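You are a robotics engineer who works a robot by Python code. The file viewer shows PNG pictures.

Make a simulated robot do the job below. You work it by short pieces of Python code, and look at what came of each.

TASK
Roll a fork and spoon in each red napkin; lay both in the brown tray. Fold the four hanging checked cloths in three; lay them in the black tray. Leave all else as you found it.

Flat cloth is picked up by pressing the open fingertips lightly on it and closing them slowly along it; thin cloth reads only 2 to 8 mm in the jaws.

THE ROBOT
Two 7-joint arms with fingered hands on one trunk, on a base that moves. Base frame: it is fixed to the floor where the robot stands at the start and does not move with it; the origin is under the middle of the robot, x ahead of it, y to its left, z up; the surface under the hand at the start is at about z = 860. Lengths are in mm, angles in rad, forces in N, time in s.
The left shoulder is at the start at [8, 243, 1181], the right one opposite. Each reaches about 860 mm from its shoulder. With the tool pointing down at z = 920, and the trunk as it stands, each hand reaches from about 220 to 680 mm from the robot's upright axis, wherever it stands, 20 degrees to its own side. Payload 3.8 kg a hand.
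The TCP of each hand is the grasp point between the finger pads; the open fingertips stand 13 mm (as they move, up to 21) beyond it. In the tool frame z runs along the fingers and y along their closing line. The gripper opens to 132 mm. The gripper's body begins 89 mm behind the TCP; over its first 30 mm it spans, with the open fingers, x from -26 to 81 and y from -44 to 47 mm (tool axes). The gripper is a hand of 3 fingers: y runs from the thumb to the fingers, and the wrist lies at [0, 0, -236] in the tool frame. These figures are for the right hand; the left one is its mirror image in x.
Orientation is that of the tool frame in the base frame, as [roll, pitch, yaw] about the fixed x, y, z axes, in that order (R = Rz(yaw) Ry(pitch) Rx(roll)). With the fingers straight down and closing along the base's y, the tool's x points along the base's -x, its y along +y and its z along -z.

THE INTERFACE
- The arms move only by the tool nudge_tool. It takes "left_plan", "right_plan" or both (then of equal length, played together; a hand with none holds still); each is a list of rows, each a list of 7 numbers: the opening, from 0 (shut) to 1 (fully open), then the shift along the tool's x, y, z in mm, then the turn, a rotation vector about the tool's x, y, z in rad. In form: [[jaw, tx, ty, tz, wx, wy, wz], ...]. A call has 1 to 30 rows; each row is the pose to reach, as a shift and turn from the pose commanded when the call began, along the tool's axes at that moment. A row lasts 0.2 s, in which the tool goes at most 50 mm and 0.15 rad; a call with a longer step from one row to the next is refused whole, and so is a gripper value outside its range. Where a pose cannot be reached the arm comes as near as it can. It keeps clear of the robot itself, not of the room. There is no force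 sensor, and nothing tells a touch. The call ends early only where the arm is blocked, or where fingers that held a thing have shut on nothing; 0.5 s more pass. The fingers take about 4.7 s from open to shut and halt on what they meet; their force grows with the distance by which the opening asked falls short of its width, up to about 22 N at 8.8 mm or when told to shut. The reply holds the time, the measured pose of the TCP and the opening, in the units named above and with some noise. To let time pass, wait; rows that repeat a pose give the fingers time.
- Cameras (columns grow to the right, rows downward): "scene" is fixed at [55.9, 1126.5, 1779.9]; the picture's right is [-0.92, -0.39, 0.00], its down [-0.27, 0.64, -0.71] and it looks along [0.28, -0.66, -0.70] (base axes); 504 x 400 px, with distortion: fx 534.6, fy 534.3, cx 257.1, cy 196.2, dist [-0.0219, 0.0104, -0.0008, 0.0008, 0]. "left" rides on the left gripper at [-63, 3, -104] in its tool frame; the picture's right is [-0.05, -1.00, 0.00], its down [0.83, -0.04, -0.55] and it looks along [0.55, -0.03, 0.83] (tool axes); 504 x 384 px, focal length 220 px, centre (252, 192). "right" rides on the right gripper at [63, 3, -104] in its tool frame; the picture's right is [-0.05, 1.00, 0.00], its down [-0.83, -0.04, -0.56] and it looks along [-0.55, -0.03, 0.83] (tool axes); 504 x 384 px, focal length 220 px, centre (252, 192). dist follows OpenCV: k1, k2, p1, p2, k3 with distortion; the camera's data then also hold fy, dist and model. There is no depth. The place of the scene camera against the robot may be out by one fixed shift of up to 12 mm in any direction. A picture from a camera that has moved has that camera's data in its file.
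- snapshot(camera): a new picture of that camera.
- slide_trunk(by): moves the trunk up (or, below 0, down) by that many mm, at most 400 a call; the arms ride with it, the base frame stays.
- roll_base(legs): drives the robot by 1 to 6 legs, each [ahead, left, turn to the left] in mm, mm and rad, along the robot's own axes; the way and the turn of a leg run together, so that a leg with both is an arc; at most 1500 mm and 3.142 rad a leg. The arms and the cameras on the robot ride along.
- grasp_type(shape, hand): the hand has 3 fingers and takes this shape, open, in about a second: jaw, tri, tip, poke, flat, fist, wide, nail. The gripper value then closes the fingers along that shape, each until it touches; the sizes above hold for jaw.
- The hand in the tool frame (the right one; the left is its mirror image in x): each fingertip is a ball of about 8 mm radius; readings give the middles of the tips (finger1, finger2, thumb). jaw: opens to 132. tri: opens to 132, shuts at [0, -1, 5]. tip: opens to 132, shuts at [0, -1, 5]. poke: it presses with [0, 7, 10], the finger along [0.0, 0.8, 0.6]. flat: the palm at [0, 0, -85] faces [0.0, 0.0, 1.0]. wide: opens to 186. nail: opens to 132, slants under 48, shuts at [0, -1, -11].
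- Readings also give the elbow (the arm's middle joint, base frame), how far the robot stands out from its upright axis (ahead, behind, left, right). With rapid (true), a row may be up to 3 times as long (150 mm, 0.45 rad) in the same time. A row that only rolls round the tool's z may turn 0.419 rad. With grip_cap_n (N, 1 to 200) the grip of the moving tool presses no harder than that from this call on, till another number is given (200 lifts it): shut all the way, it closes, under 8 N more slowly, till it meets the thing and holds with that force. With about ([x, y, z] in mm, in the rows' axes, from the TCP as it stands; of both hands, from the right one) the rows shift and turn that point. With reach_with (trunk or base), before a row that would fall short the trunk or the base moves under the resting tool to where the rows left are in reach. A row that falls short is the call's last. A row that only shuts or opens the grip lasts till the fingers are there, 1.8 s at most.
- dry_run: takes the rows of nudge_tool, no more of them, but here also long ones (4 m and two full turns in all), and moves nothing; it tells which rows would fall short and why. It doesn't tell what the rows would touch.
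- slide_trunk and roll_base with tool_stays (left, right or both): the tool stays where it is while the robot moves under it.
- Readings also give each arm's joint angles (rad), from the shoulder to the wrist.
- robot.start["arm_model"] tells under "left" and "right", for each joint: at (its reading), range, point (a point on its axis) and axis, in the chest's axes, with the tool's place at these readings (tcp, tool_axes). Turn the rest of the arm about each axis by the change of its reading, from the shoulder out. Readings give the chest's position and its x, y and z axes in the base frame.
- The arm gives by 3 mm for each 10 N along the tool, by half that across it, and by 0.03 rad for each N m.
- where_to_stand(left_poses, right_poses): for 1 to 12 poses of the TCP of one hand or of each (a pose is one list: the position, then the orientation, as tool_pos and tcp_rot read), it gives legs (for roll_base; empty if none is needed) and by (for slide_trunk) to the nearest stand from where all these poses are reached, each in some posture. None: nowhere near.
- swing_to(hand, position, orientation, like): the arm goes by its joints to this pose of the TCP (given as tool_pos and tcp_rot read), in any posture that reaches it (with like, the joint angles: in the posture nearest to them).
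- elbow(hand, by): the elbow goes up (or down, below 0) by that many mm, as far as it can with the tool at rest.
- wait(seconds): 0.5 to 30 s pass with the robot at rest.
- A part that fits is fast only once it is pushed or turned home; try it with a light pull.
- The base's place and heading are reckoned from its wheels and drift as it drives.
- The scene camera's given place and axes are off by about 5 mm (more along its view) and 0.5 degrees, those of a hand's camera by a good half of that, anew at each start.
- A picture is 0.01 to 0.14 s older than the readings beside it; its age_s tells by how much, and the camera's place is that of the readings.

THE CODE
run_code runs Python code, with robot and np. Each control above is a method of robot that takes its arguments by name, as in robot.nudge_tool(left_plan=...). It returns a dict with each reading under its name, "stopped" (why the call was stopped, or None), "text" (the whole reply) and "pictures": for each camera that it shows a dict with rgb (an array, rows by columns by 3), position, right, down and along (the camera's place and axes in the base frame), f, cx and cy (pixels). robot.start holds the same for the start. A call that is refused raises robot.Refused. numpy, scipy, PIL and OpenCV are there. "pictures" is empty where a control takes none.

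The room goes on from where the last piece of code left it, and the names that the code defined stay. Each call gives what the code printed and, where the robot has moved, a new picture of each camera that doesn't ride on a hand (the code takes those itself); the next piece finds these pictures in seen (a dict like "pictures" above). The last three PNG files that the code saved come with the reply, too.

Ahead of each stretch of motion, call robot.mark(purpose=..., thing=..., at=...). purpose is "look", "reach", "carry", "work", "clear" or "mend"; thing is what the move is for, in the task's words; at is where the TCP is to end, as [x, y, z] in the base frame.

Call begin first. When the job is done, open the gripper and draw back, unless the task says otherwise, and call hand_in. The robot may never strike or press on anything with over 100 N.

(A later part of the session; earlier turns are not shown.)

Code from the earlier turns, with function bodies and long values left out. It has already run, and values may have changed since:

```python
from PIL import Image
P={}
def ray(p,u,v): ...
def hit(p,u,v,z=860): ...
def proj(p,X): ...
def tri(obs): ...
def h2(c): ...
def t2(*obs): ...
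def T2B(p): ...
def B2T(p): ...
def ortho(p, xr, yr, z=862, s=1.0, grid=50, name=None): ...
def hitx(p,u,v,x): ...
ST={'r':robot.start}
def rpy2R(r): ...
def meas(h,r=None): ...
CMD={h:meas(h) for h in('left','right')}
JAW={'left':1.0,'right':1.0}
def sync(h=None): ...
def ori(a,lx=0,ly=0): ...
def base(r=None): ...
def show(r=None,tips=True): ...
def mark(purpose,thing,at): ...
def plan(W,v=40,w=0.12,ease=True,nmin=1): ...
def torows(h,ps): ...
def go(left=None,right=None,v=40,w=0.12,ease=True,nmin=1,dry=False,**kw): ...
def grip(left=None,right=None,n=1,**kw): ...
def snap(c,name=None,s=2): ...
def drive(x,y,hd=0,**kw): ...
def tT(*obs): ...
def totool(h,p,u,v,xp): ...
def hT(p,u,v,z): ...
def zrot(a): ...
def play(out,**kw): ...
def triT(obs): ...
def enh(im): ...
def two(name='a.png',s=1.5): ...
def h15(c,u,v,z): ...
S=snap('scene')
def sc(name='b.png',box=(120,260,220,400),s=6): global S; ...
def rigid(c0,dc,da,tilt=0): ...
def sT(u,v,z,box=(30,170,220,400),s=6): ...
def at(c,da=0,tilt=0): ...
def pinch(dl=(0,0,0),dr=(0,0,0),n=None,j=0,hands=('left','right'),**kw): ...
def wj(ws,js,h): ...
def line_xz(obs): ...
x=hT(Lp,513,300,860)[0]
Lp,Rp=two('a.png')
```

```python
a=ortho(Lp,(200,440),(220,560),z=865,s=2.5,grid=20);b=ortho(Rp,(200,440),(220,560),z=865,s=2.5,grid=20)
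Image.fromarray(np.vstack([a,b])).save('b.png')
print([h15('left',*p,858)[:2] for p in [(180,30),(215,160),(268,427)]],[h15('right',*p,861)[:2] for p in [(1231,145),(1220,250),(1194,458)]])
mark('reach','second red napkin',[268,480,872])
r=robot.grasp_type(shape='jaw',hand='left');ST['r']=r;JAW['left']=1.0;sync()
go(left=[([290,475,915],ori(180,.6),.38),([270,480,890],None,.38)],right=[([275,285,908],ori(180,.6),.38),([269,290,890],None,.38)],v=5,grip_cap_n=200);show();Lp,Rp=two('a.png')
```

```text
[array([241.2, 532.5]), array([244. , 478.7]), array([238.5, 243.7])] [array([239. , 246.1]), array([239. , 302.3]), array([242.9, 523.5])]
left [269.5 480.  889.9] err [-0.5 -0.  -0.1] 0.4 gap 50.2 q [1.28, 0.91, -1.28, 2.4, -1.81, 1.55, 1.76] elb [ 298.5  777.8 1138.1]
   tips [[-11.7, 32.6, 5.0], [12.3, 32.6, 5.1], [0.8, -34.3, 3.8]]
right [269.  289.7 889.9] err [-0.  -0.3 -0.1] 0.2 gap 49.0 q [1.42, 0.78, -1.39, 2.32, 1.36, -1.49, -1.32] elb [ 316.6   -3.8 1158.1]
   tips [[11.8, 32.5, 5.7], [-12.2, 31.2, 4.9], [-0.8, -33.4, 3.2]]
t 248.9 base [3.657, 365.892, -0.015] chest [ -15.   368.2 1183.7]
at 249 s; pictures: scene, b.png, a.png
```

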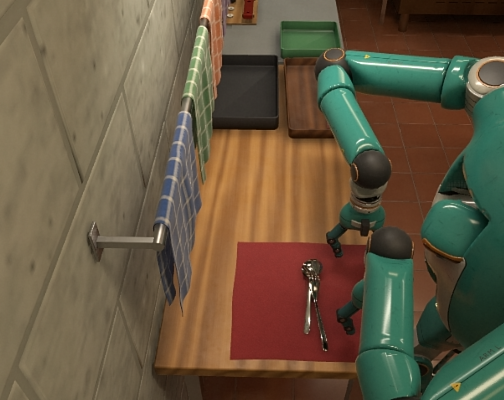

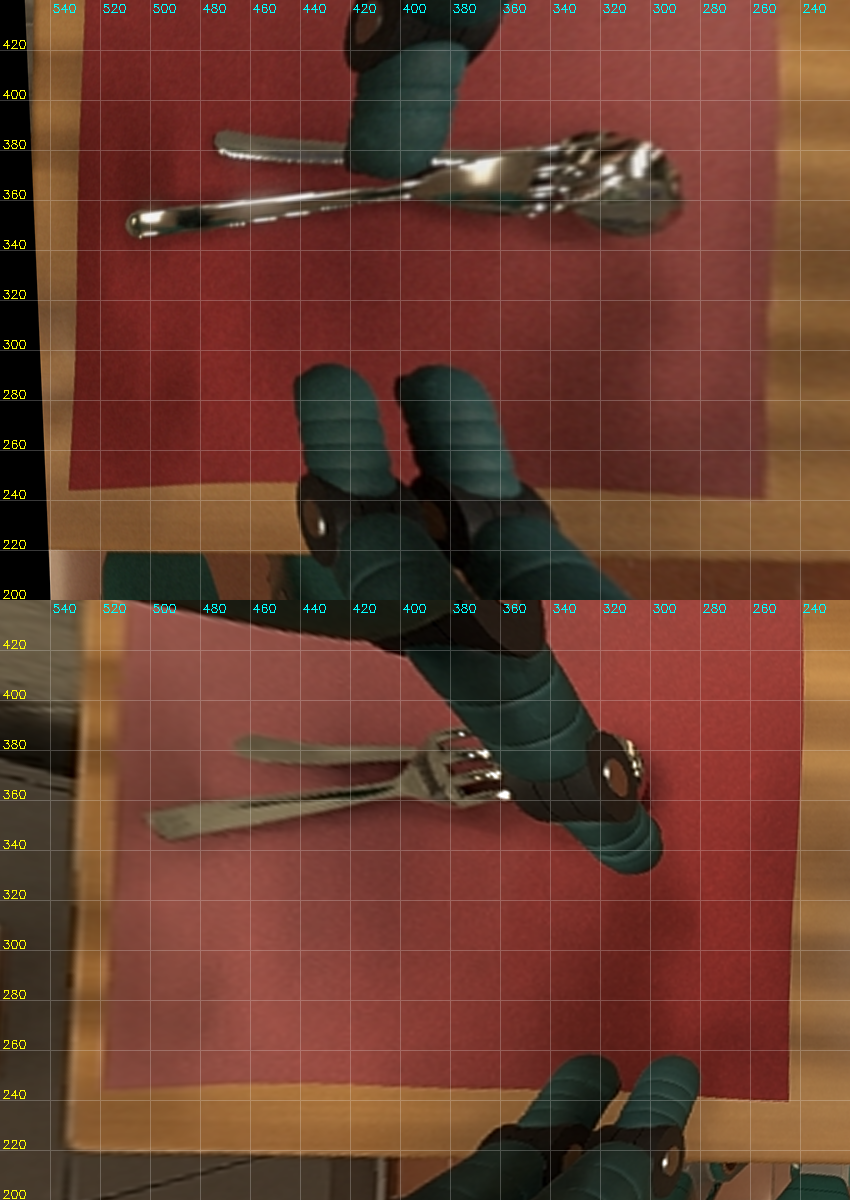

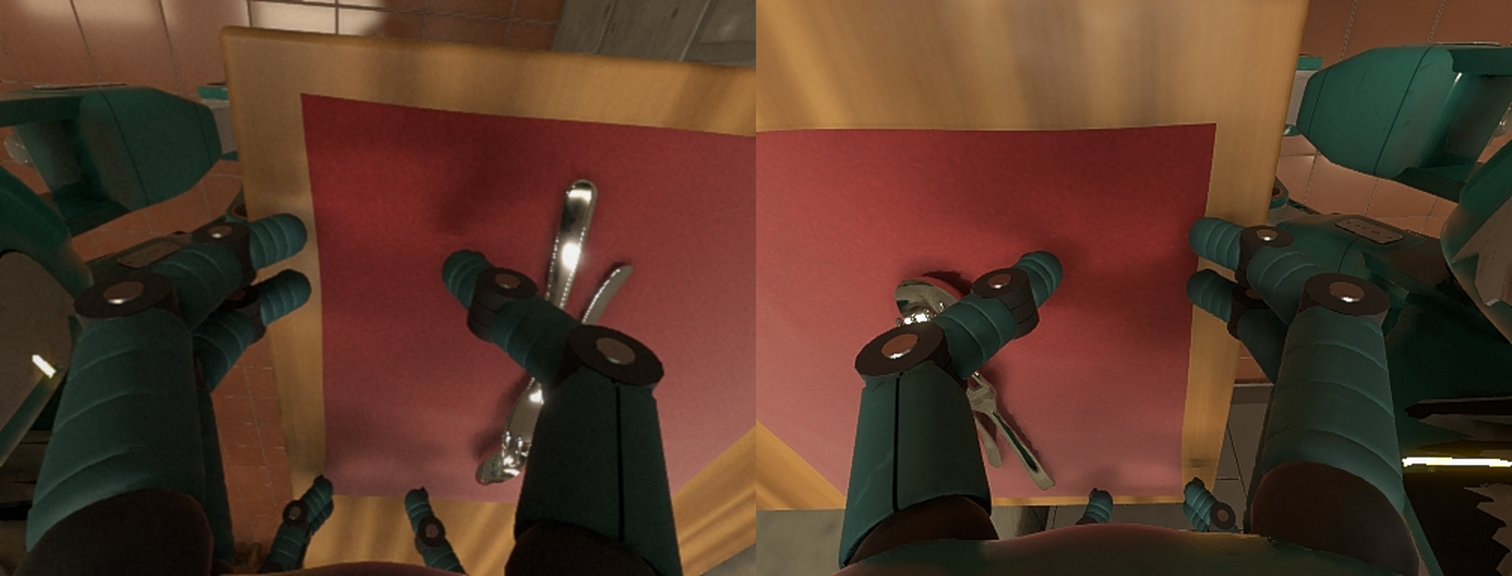

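```python
def ez(h): return meas(h)[0][2]-CMD[h][0][2]
def press(hands=('left','right'),want=2.3,tries=3):
    for k in range(tries):
        W={}
        for h in hands:
            e=ez(h)
            if e<want-.8: W[h]=[(CMD[h][0]-[0,0,want-max(e,-.2)],None,None)]
            elif e>want+1.5: W[h]=[(CMD[h][0]+[0,0,e-want],None,None)]
        if not W: break
        go(**W,v=3)
    print('press',{h:(round(ez(h),1),round(meas(h)[0][2],1)) for h in hands})
go(left=[([269,480,878],None,None),([269,480,868.8],None,None)],right=[([265,290,881],None,None),([265,290,873],None,None)],v=[10,5]);press()
mark('work','second red napkin',[273,480,869])
def close(dl=(0,0,0),dr=(0,0,0),hands=('left','right'),n=None):
    # jaw ramps shut while the hand glides; every row also moves
    n=n or int(np.ceil(max(ST['r'][h+'_finger_gap'] for h in hands)/5.0));out={}
    for h,d in(('left',dl),('right',dr)):
        if h in hands:
            p,R=CMD[h];out[h]=[(p+np.array(d,float)*(i+1)/n,R,JAW[h]*(1-(i+1)/n)) for i in range(n)];out[h].append(out[h][-1])
    return play(out)
close((6,0,-1),(6,0,-1));show();two('a.png');
```

```text
press {'left': (np.float64(2.4), np.float64(871.2)), 'right': (np.float64(2.2), np.float64(874.0))}
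left [274.8 479.8 868.4] err [-0.2 -0.2  0.6] 0.4 gap 6.7 q [1.24, 0.9, -1.31, 2.36, -1.87, 1.53, 1.72] elb [ 295.2  778.  1125. ]
   tips [[-12.3, 7.5, 3.0], [11.6, 6.4, 2.8], [0.0, -2.6, 0.5]]
right [270.1 289.9 872. ] err [-0.9 -0.1  1.2] 0.3 gap 4.5 q [1.38, 0.77, -1.42, 2.29, 1.32, -1.47, -1.33] elb [ 314.3   -3.8 1145.8]
   tips [[12.0, 5.6, 2.9], [-11.8, 6.9, 2.6], [-0.2, -4.5, 0.1]]
t 254.4 base [3.657, 365.892, -0.015] chest [ -15.4  368.2 1183.8]
at 254 s; pictures: scene, a.png
```

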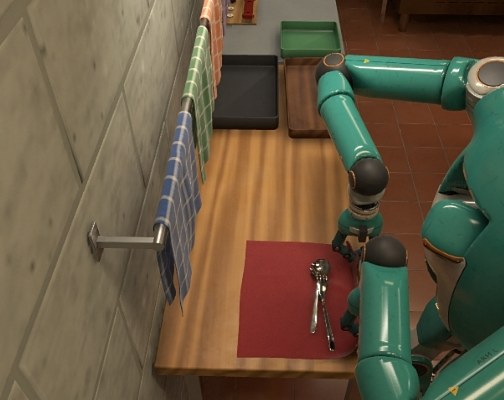

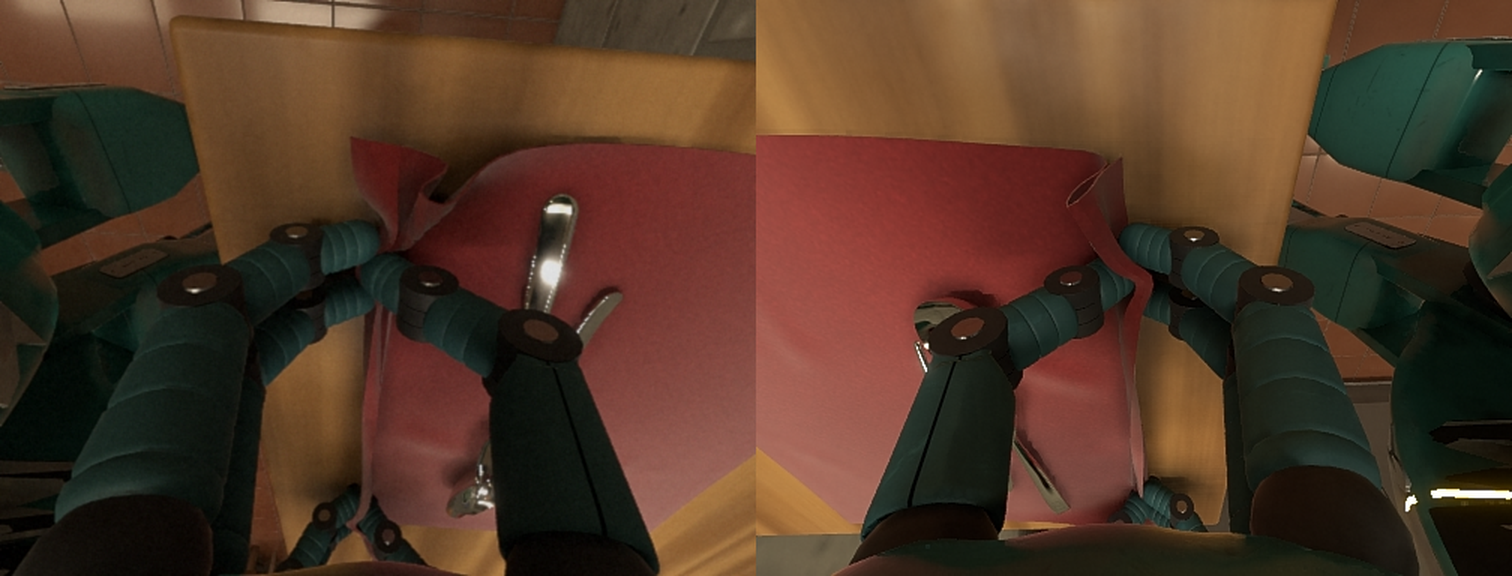

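```python
print([h15('left',*p,z)[:2] for p,z in [((560,195),861),((615,292),862),((470,505),868)]],[h15('right',*p,z)[:2] for p,z in [((935,305),873),((915,325),873),((1060,510),863)]])
mark('work','second red napkin',[374,480,886])
Lw=[([282,480,895],ori(180,0),0),([302,480,915],None,0),([332,480,923],None,0),([362,480,911],None,0),([377,480,888],None,0)]
Rw=[([278,290,899],ori(180,0),0),([298,290,919],None,0),([329,290,927],None,0),([359,290,915],None,0),([373,290,892],None,0)]
go(left=Lw,right=Rw,v=15);show();two('a.png');sc('b.png',(230,380,220,400),6)
```

```text
[array([334.9, 509.3]), array([370.2, 472. ]), array([345.5, 301. ])] [array([349.6, 299.4]), array([361.5, 308.6]), array([339.1, 497. ])]
left [376.6 479.8 887.9] err [-0.4 -0.2 -0.1] 0.1 gap 4.9 q [1.32, 0.89, -1.25, 2.03, -1.75, 1.51, 1.42] elb [ 304.5  768.8 1148. ]
   tips [[-12.3, 7.5, 3.0], [11.6, 6.4, 2.8], [0.0, -2.6, 0.5]]
right [373.  290.1 892. ] err [-0.   0.1  0. ] 0.3 gap 4.3 q [1.44, 0.78, -1.35, 1.97, 1.44, -1.46, -1.66] elb [ 318.     0.1 1167. ]
   tips [[12.0, 5.6, 2.9], [-11.8, 6.9, 2.6], [-0.2, -4.5, 0.1]]
t 257.1 base [3.657, 365.892, -0.015] chest [ -15.7  368.2 1184.1]
at 257 s; pictures: scene, a.png, b.png
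```

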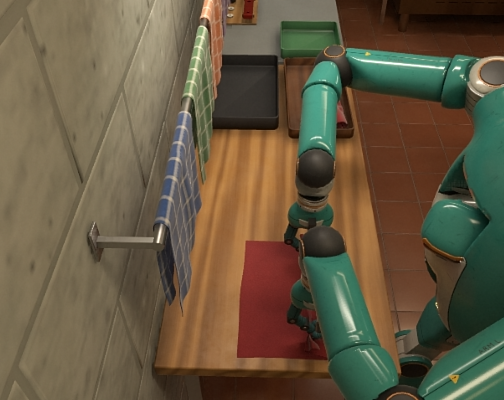

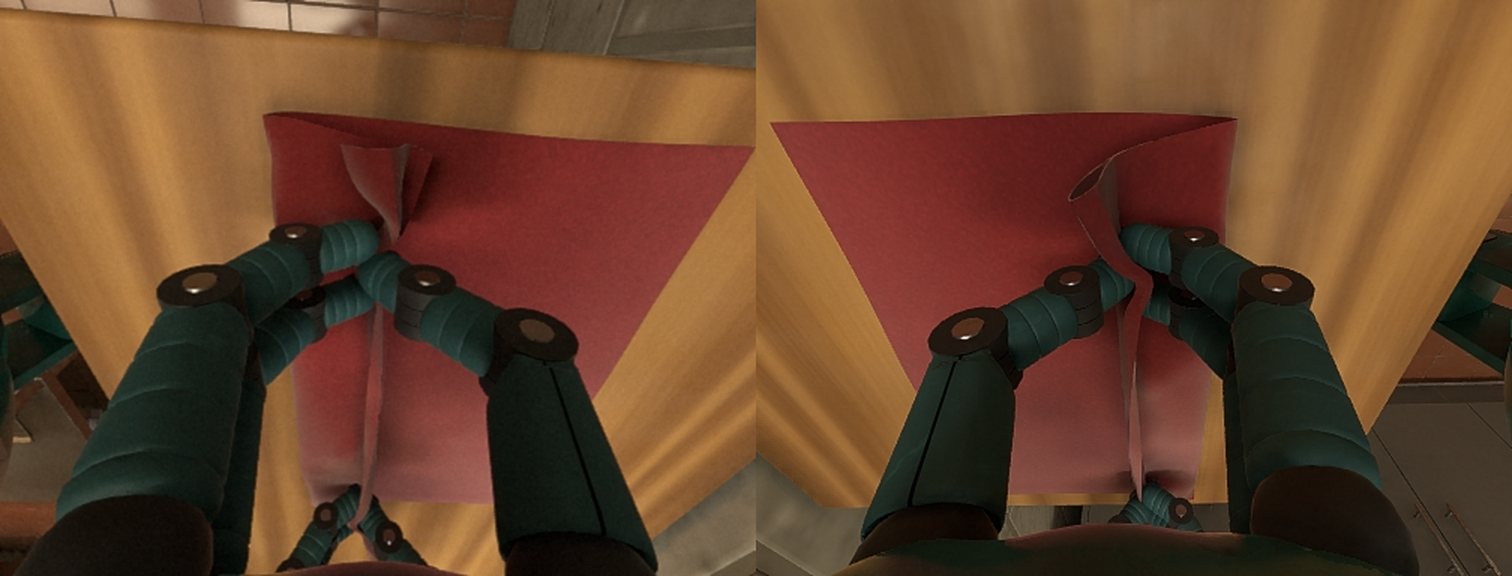

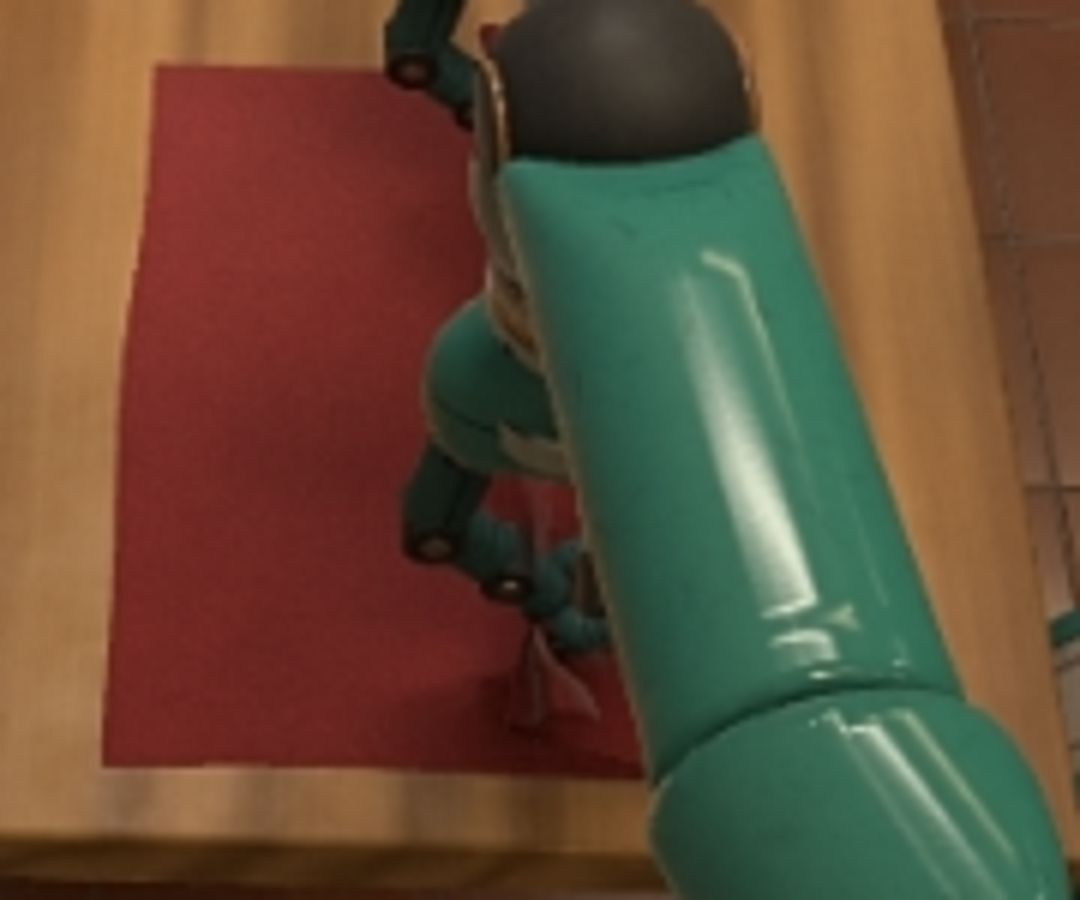

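```python
show(); two('a.png'); sc('b.png',(120,360,100,420),3)
```

```text
left [376.6 479.8 887.9] err [-0.4 -0.2 -0.1] 0.1 gap 4.9 q [1.32, 0.89, -1.25, 2.03, -1.75, 1.51, 1.42] elb [ 304.5  768.8 1148. ]
   tips [[-12.3, 7.5, 3.0], [11.6, 6.4, 2.8], [0.0, -2.6, 0.5]]
right [373.  290.1 892. ] err [-0.   0.1  0. ] 0.3 gap 4.3 q [1.44, 0.78, -1.35, 1.97, 1.44, -1.46, -1.66] elb [ 318.     0.1 1167. ]
   tips [[12.0, 5.6, 2.9], [-11.8, 6.9, 2.6], [-0.2, -4.5, 0.1]]
t 257.1 base [3.657, 365.892, -0.015] chest [ -15.7  368.2 1184.1]
at 257 s; pictures: a.png, b.png
```

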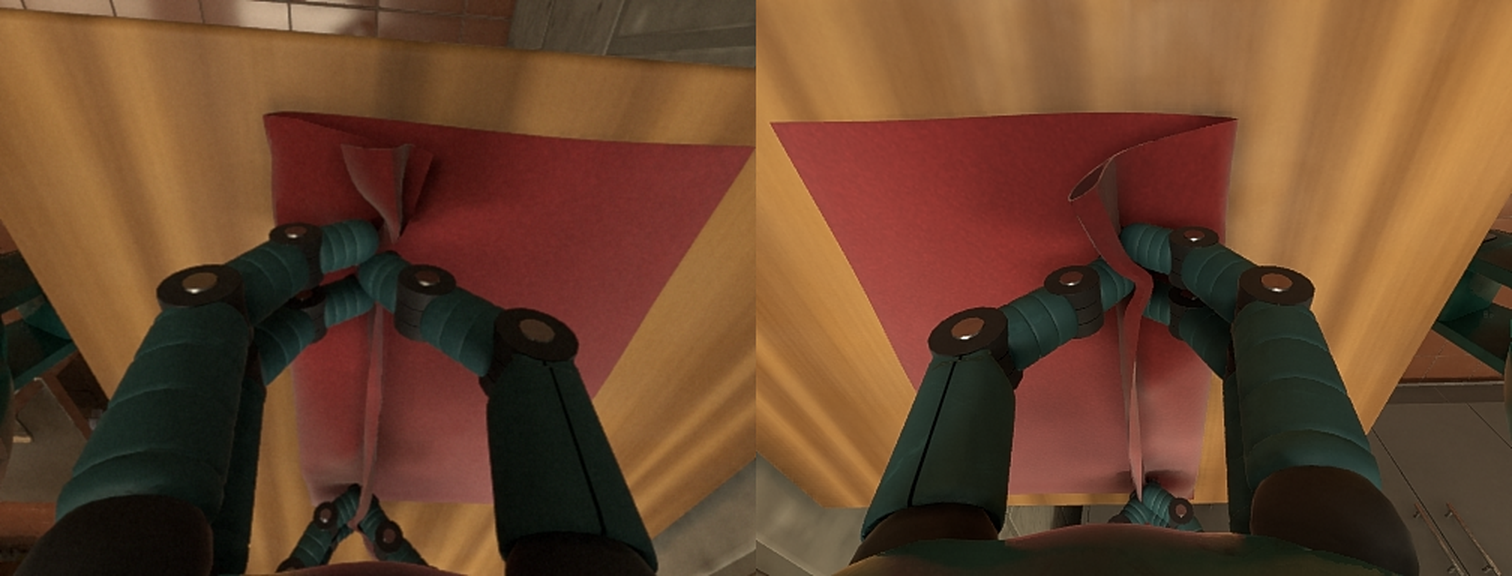

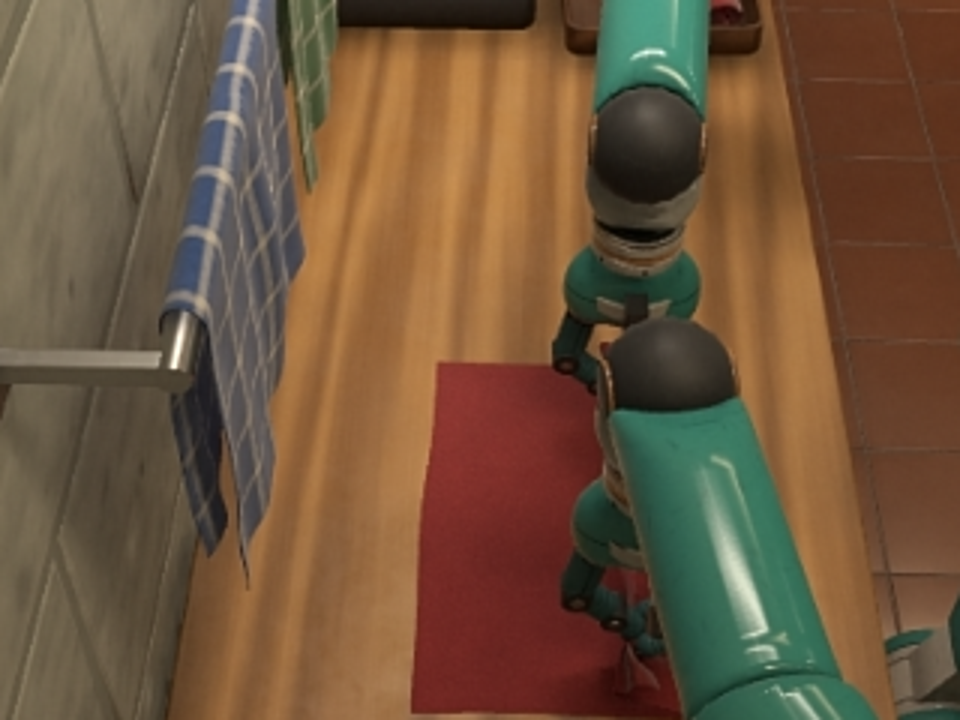

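```python
for c,u,v in [('right',771,123),('right',830,270),('right',950,503),('left',755,150),('left',680,270),('left',610,390),('left',545,500),('left',265,113),('right',1237,119),('left',310,500)]: print(c,u,v,h15(c,u,v,862))
mark('work','red napkin',(384,385,882))
R0=ori(180)
go(left=[((385,480,881),R0,0)],right=[((382,290,885),R0,0)],v=8)
mark('clear','red napkin',(400,385,925))
play({'left':[(np.array([385+1.5*i,480,881+.3*i]),R0,.14) for i in range(1,5)],'right':[(np.array([382+1.5*i,290,885+.3*i]),R0,.14) for i in range(1,5)]})
go(left=[((396,480,900),R0,.2),((420,480,930),R0,.3)],right=[((393,290,904),R0,.2),((418,290,934),R0,.3)],v=12)
show(); two('a.png')
```

```text
right 771 123 [505.  237.6 862. ]
right 830 270 [518.1 299.2 862. ]
right 950 503 [543.5 527.3 862. ]
left 755 150 [514.1 523.6 862. ]
left 680 270 [515.1 472.3 862. ]
left 610 390 [519.5 389.9 862. ]
left 545 500 [526.2 253.1 862. ]
left 265 113 [335.6 526.8 862. ]
right 1237 119 [334.8 244.9 862. ]
left 310 500 [333.1 244.1 862. ]
left [419.8 479.3 929.9] err [-0.2 -0.7 -0.1] 0.1 gap 39.2 q [1.4, 0.88, -1.19, 1.89, -1.65, 1.56, 1.31] elb [ 313.5  759.1 1171.1]
   tips [[-11.7, 28.2, 4.5], [11.6, 28.2, 4.8], [-0.4, -28.9, 4.3]]
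right [418.  290.1 933.8] err [-0.   0.1 -0.2] 0.3 gap 39.2 q [1.51, 0.77, -1.29, 1.82, 1.53, -1.51, -1.8] elb [ 323.4    8.8 1189. ]
   tips [[11.9, 27.5, 5.4], [-12.8, 27.2, 5.1], [0.4, -28.6, 3.9]]
t 261.3 base [3.657, 365.892, -0.015] chest [ -15.5  368.2 1184.1]
at 261 s; pictures: scene, a.png
```

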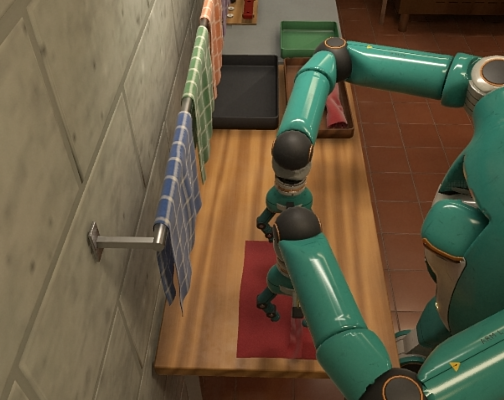

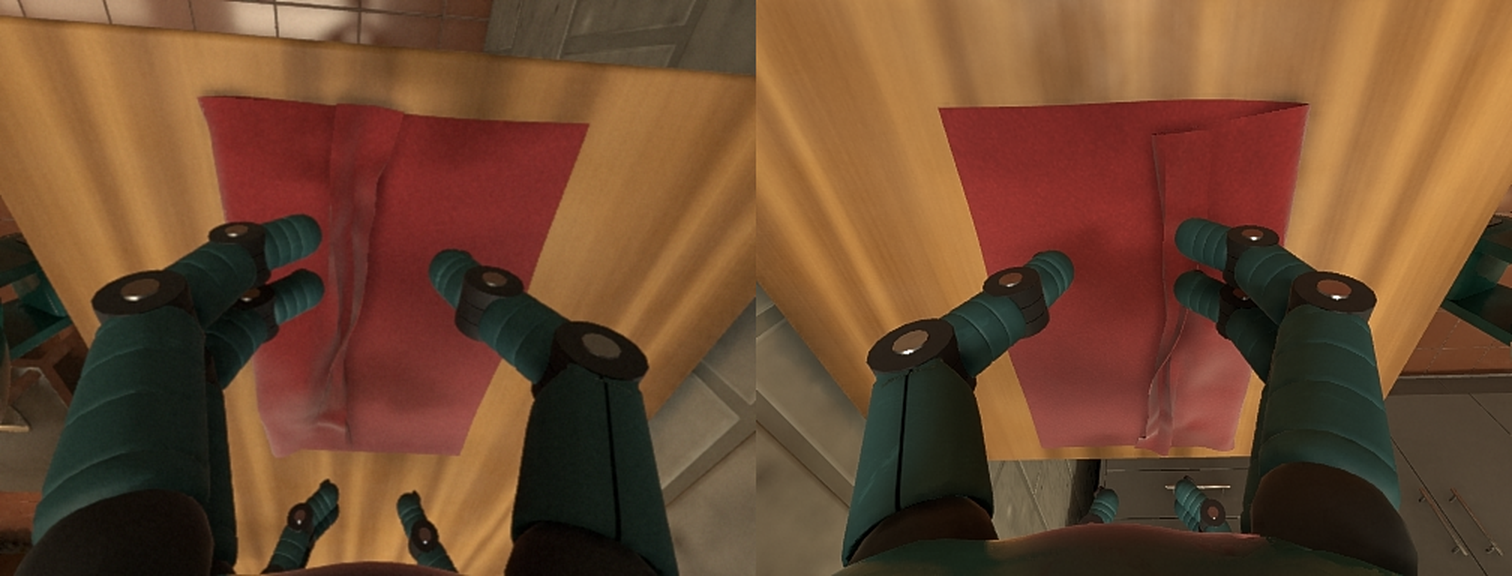

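```python
a=ortho(P['left'],(280,560),(200,570),z=862,s=2);b=ortho(P['right'],(280,560),(200,570),z=862,s=2)
Image.fromarray(np.hstack([a,b])).save('a.png')
```

```text
at 261 s; pictures: a.png
```

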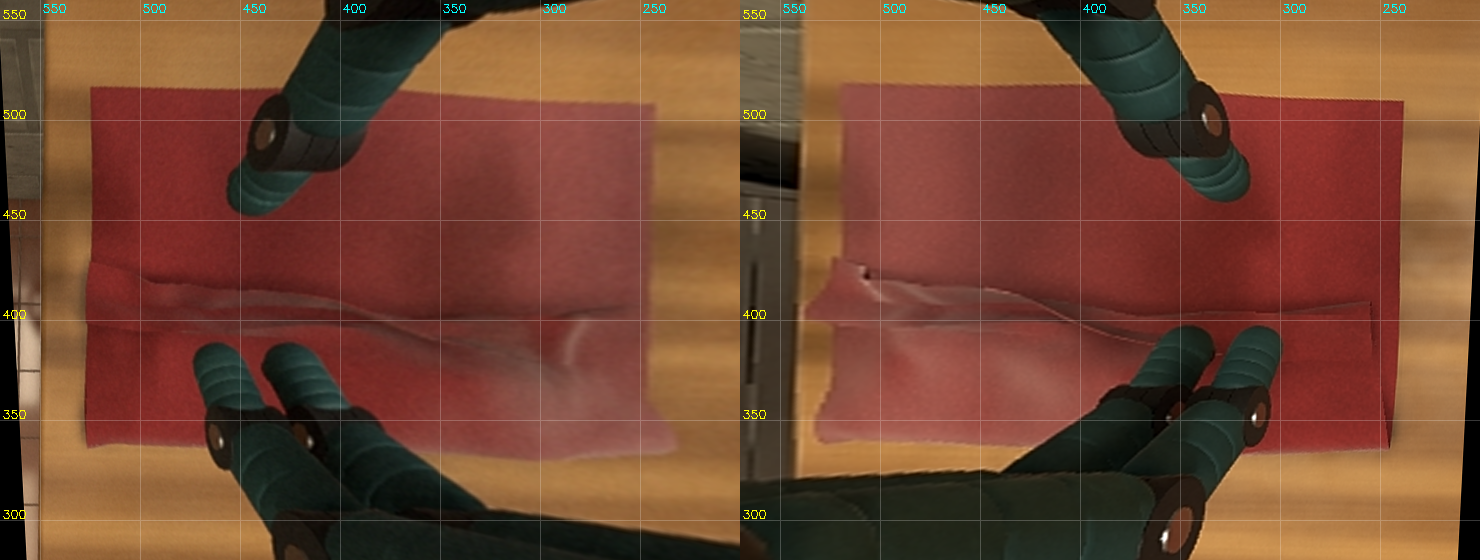

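```python
mark('reach','red napkin',(491,385,872))
RL=ori(180,1.3);RR=ori(180,3.2)
go(left=[((480,480,905),RL,.35),((493,480,880),RL,.35),((493,480,871),RL,.35)],right=[((476,290,909),RR,.35),((489,290,884),RR,.35),((489,290,875),RR,.35)],v=[25,15,6])
press();show(tips=False);two('a.png')
```

```text
press {'left': (np.float64(2.1), np.float64(869.9)), 'right': (np.float64(2.2), np.float64(876.1))}
left [492.7 479.1 869.9] err [-0.3 -0.9  2.1] 0.4 gap 46.3 q [1.36, 0.73, -1.25, 1.5, -1.71, 1.48, 1.05] elb [ 326.8  721.4 1140.1]
right [489.4 289.7 876.1] err [ 0.4 -0.3  2.2] 0.5 gap 46.1 q [1.47, 0.62, -1.35, 1.41, 1.52, -1.45, -2.08] elb [ 333.4   47.6 1157.9]
t 264.2 base [3.657, 365.892, -0.015] chest [ -16.5  368.2 1184.2]
at 264 s; pictures: scene, a.png
```

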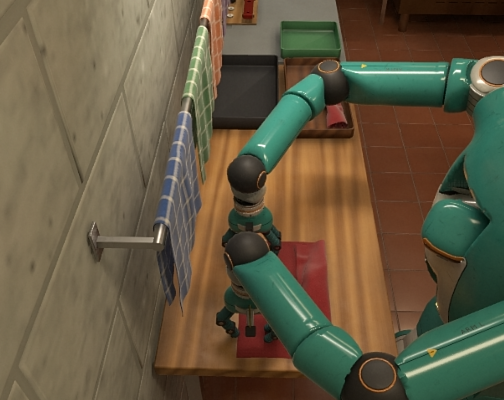

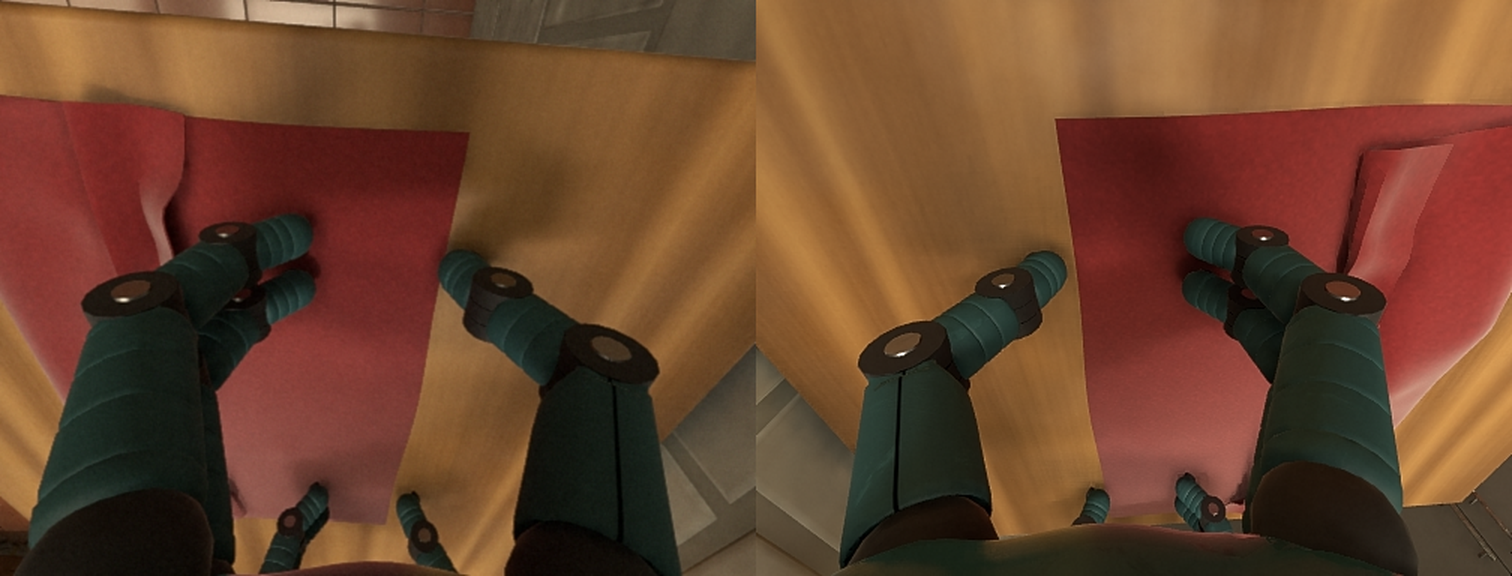

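```python
mark('work','red napkin',(481,385,872))
r=close((-10,0,-1.8),(-10,0,-1.8));show(tips=False);two('a.png')
```

```text
left [482.2 478.9 867. ] err [-0.8 -1.1  1. ] 0.2 gap 2.2 q [1.35, 0.74, -1.25, 1.55, -1.72, 1.48, 1.08] elb [ 324.4  725.8 1138.8]
right [479.8 290.7 875.5] err [0.8 0.7 3.4] 0.2 gap 0.0 q [1.46, 0.63, -1.34, 1.45, 1.52, -1.45, -2.05] elb [ 332.6   42.6 1157. ]
t 266.9 base [3.657, 365.892, -0.015] chest [ -16.4  368.3 1184.2]
at 267 s; pictures: scene, a.png
```

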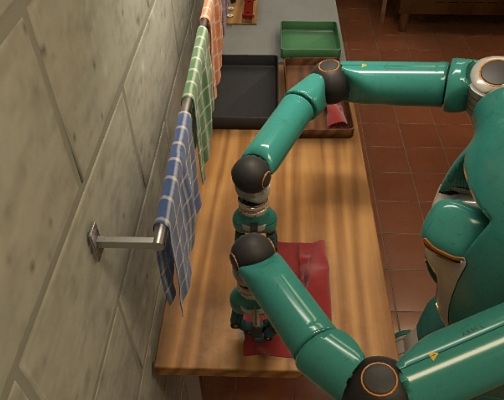

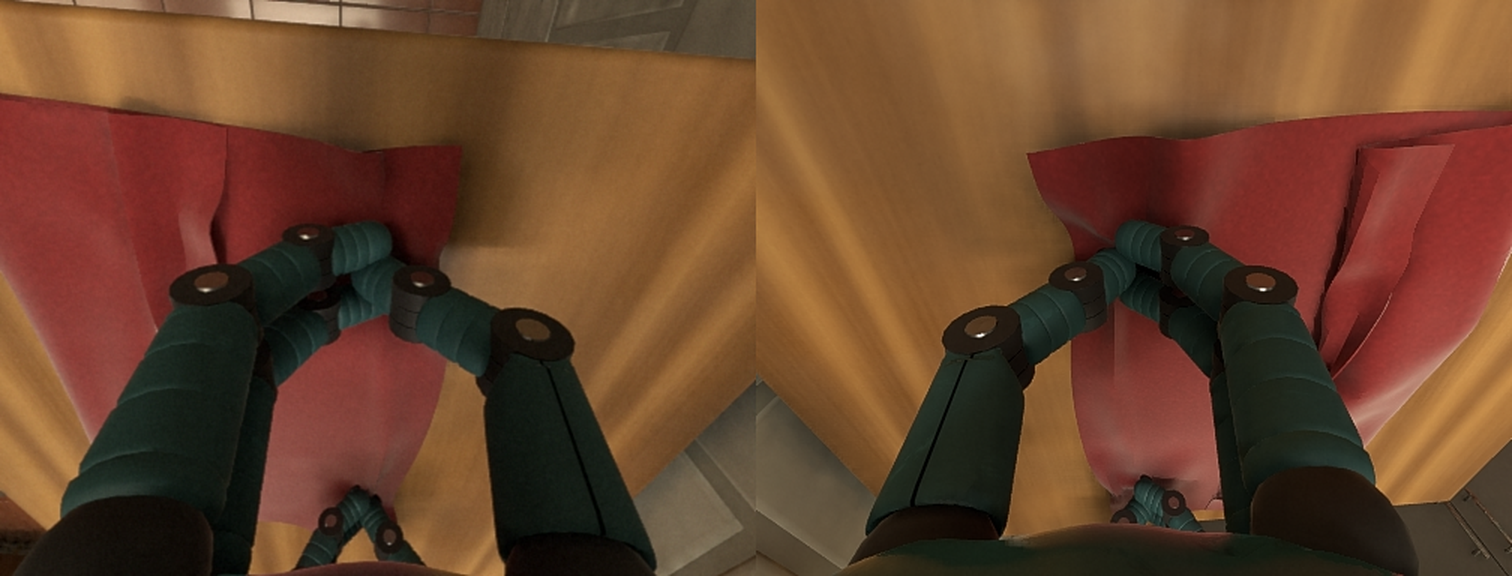

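```python
def zoom(name='a.png',box=(80,260,170,350),s=4):
    ims=[]
    for c in('left','right'):
        p=snap(c);ims.append(p['rgb'][box[0]:box[1],box[2]:box[3]])
    im=np.hstack(ims).astype(float);im=np.clip(255*(im/255)**.7,0,255).astype(np.uint8)
    Image.fromarray(im).resize((im.shape[1]*s,im.shape[0]*s),Image.LANCZOS).save(name)
zoom();show()
```

```text
left [482.2 478.9 867. ] err [-0.8 -1.1  1. ] 0.2 gap 2.2 q [1.35, 0.74, -1.25, 1.55, -1.72, 1.48, 1.08] elb [ 324.4  725.8 1138.8]
   tips [[-12.5, 2.8, 1.5], [12.0, 1.0, 1.4], [0.4, 0.2, -0.7]]
right [479.8 290.7 875.5] err [0.8 0.7 3.4] 0.2 gap 0.0 q [1.46, 0.63, -1.34, 1.45, 1.52, -1.45, -2.05] elb [ 332.6   42.6 1157. ]
   tips [[12.6, 5.0, 5.5], [-12.2, 4.8, 6.3], [0.0, -4.9, 3.5]]
t 266.9 base [3.657, 365.892, -0.015] chest [ -16.4  368.3 1184.2]
at 268 s; pictures: a.png
```

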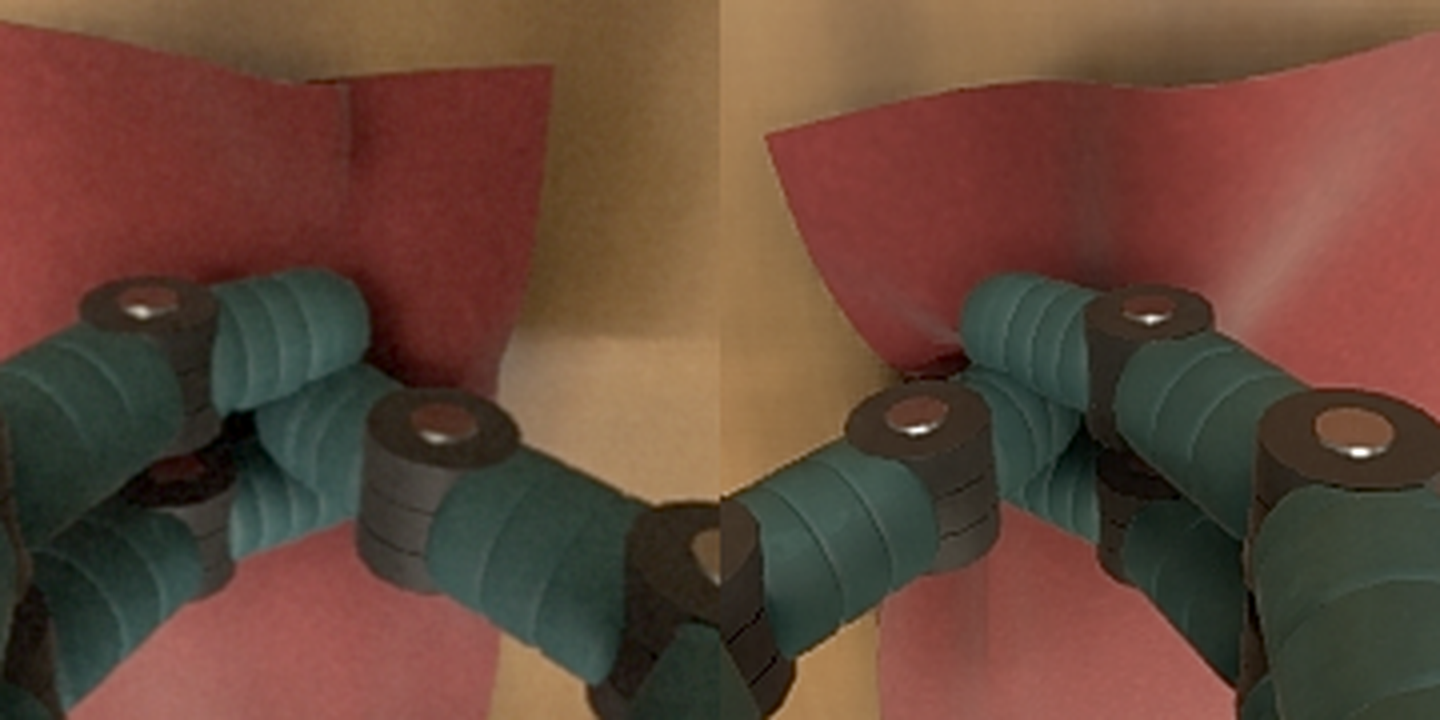

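```python
mark('mend','red napkin',(484,385,885))
go(left=[((480,480,884),RL,0)],right=[((480,290,884),RR,0.05)],v=6)
go(right=[((486,290,888),RR,0.38)],v=1.2)
show();two('a.png')
```

```text
STOPPED stopped in row 7 (left hand): the held thing left the tool; the commanded pose is now the measured one
clock: 271.5
left_tool_pos: [271.7, 621.2, 882.7]
left_tcp_rot: [3.119, 0.003, -1.199]
left_finger_gap: 0.0
left_shape: jaw
left_fingertips: [[-12.0, 1.2, 3.9], [11.7, 0.7, 3.0], [-0.5, -2.3, 2.0]]
left_joint angles: [1.37, 0.759, -1.237, 1.578, -1.696, 1.506, 1.098]
left_elbow: [35.9, 797.9, 1147.0]
right_tool_pos: [345.8, 446.4, 885.7]
right_tcp_rot: [3.082, -0.005, -1.197]
right_finger_gap: 45.0
right_shape: jaw
right_fingertips: [[11.0, 30.8, 6.2], [-11.9, 31.1, 5.8], [0.6, -32.5, 4.0]]
right_joint angles: [1.477, 0.634, -1.332, 1.429, 1.539, -1.477, -2.068]
right_elbow: [293.9, 163.1, 1162.0]
right joints allow a turn about the tool's z of: [5.061, -0.873]
trunk travel left (down, up): [-482.0, -1.0]
robot x, y, heading: [-130.1, 342.0, 0.359]
stands out: [560.0, 280.0, 430.0, 390.0]
chest position: [-148.9, 337.3, 1184.1]
chest axes: [[0.9295, 0.35, -0.1166], [-0.3524, 0.9359, 0.0], [0.1091, 0.0411, 0.9932]]
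stopped in row 7 (left hand): the held thing left the tool; the commanded pose is now the measured one
STOPPED stopped in row 7 (left hand): the held thing left the tool; the commanded pose is now the measured one
left [479.6 479.2 882.7] err [0. 0. 0.] 0.0 gap 0.0 q [1.37, 0.76, -1.24, 1.58, -1.7, 1.51, 1.1] elb [ 324.6  729.8 1147. ]
   tips [[-12.0, 1.2, 3.9], [11.7, 0.7, 3.0], [-0.5, -2.3, 2.0]]
right [484.8 289.4 885.7] err [0. 0. 0.] 0.0 gap 45.0 q [1.48, 0.63, -1.33, 1.43, 1.54, -1.48, -2.07] elb [ 333.1   44.6 1162. ]
   tips [[11.0, 30.8, 6.2], [-11.9, 31.1, 5.8], [0.6, -32.5, 4.0]]
t 271.5 base [3.657, 365.892, -0.015] chest [ -15.6  368.4 1184.1]
at 271 s; pictures: scene, a.png
```

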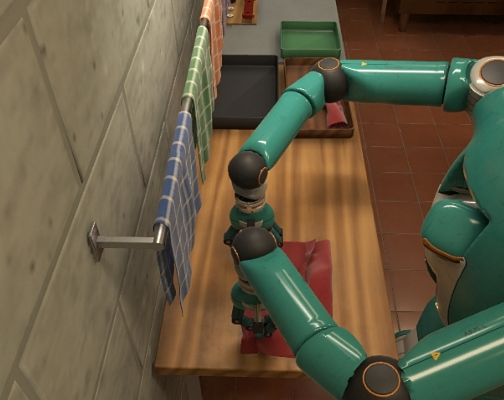

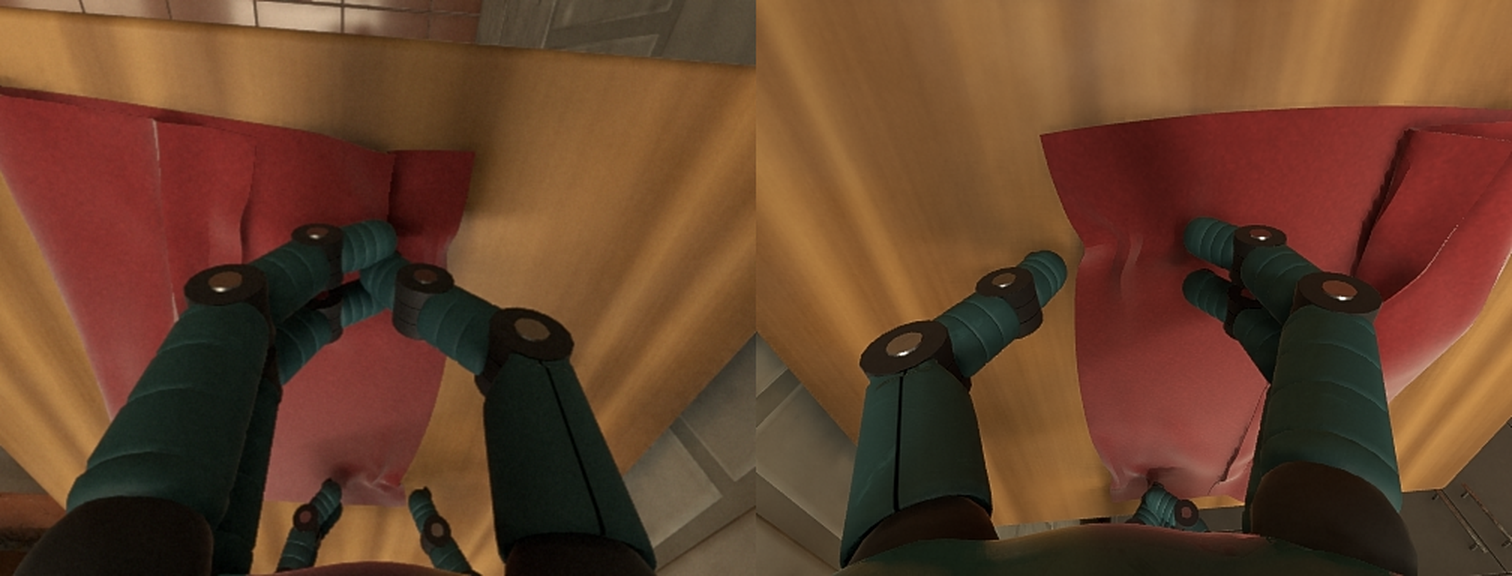

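```python
a=ortho(P['left'],(280,560),(200,570),z=862,s=2);b=ortho(P['right'],(280,560),(200,570),z=862,s=2)
Image.fromarray(np.hstack([a,b])).save('a.png');sc('b.png',(220,380,210,360),6);zoom('c.png',(50,370,100,400),2)
```

```text
at 271 s; pictures: a.png, b.png, c.png
```

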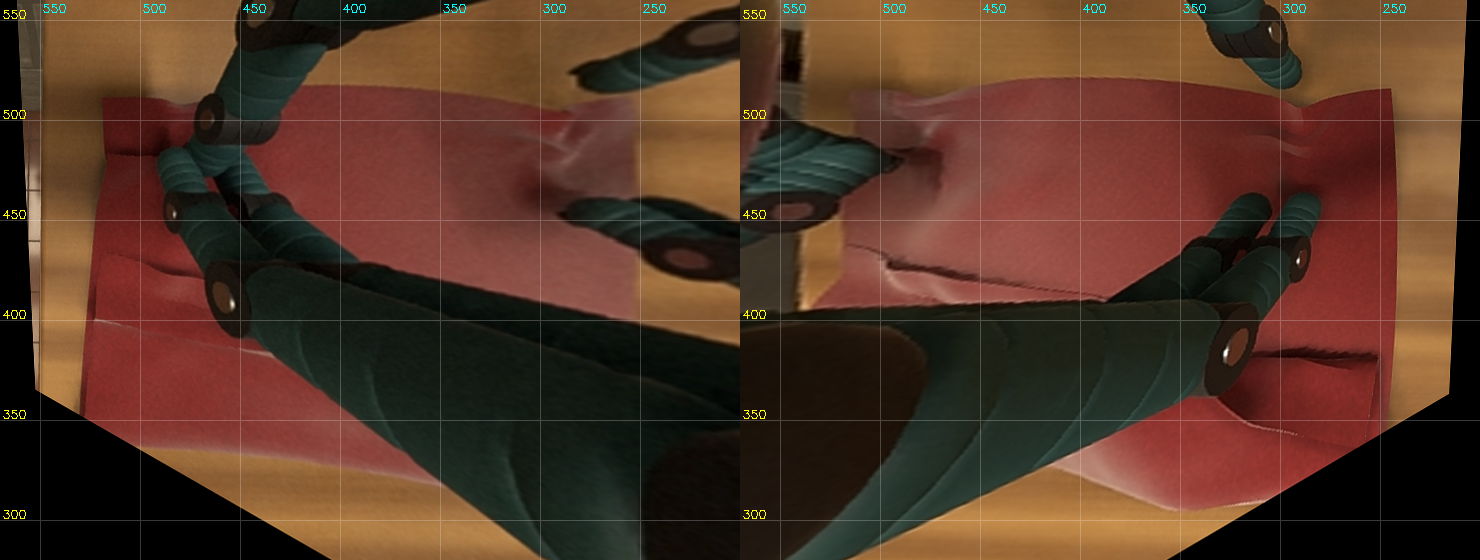

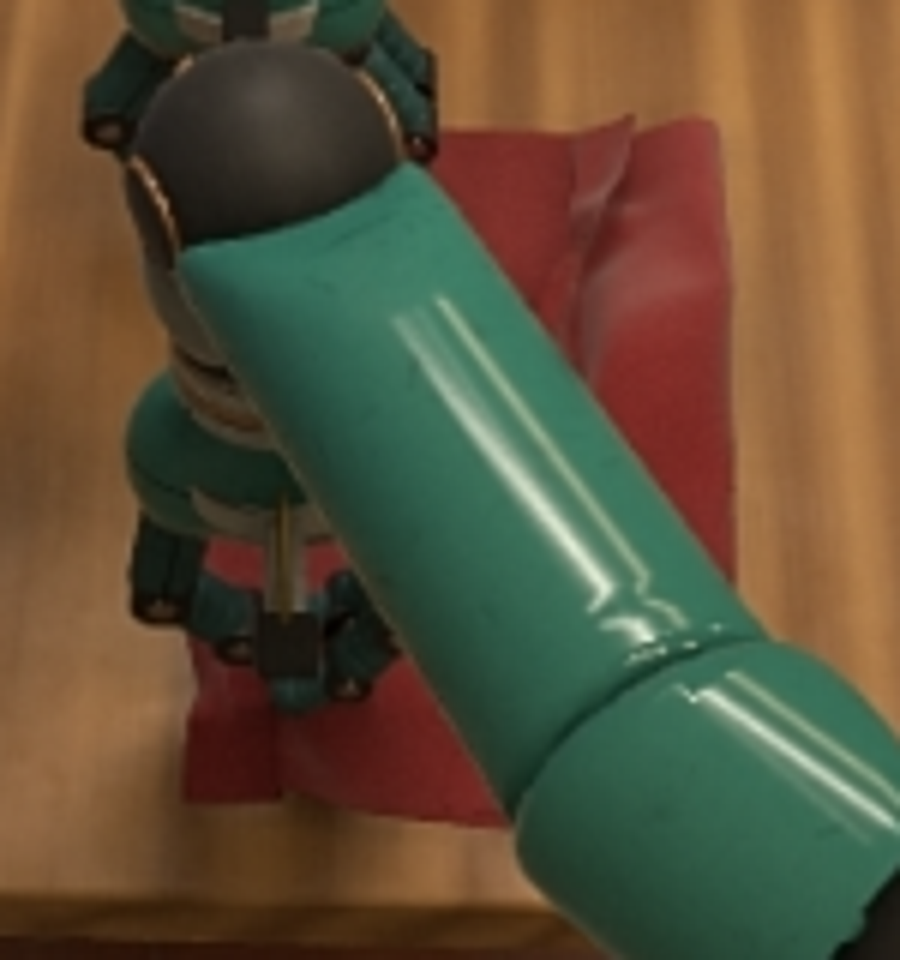

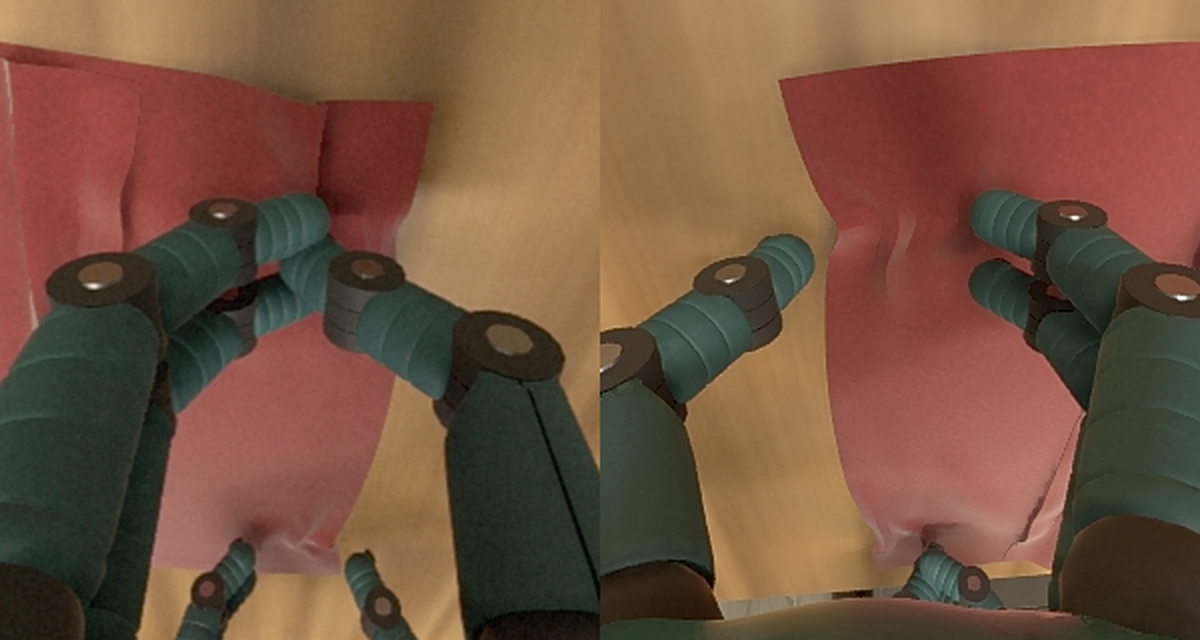

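```python
f15=lambda u:(u+.5)/1.5-.5
print(triT([(P['left'],f15(474),f15(152)),(S,240.5-.4,353.7-.4)]))
print(triT([(P['right'],f15(1041)-504,f15(135)),(P['left'],f15(403),f15(505))]))
print(triT([(P['left'],f15(474),f15(152)),(P['right'],f15(1112)-504,f15(500))]))
print(B2T(hit(S,210+720/6,220+120/6,866)),B2T(hit(S,210+735/6,220+560/6,866)),B2T(hit(S,210+735/6,220+290/6,866)),B2T(hit(S,210+440/6,220+130/6,862)))
zoom('c.png',(280,380,170,330),4)
```

```text
(array([509.5, 519.7, 865.6]), [0.7, 0.7])
(array([513.7, 245.4, 858.3]), [2.4, 2.4])
(array([513.7, 518. , 858.7]), [1.6, 1.6])
[320.2 233.9 866. ] [328.7 427.5 866. ] [320.4 314.2 866. ] [425.2 238.1 862. ]
at 271 s; pictures: c.png
```

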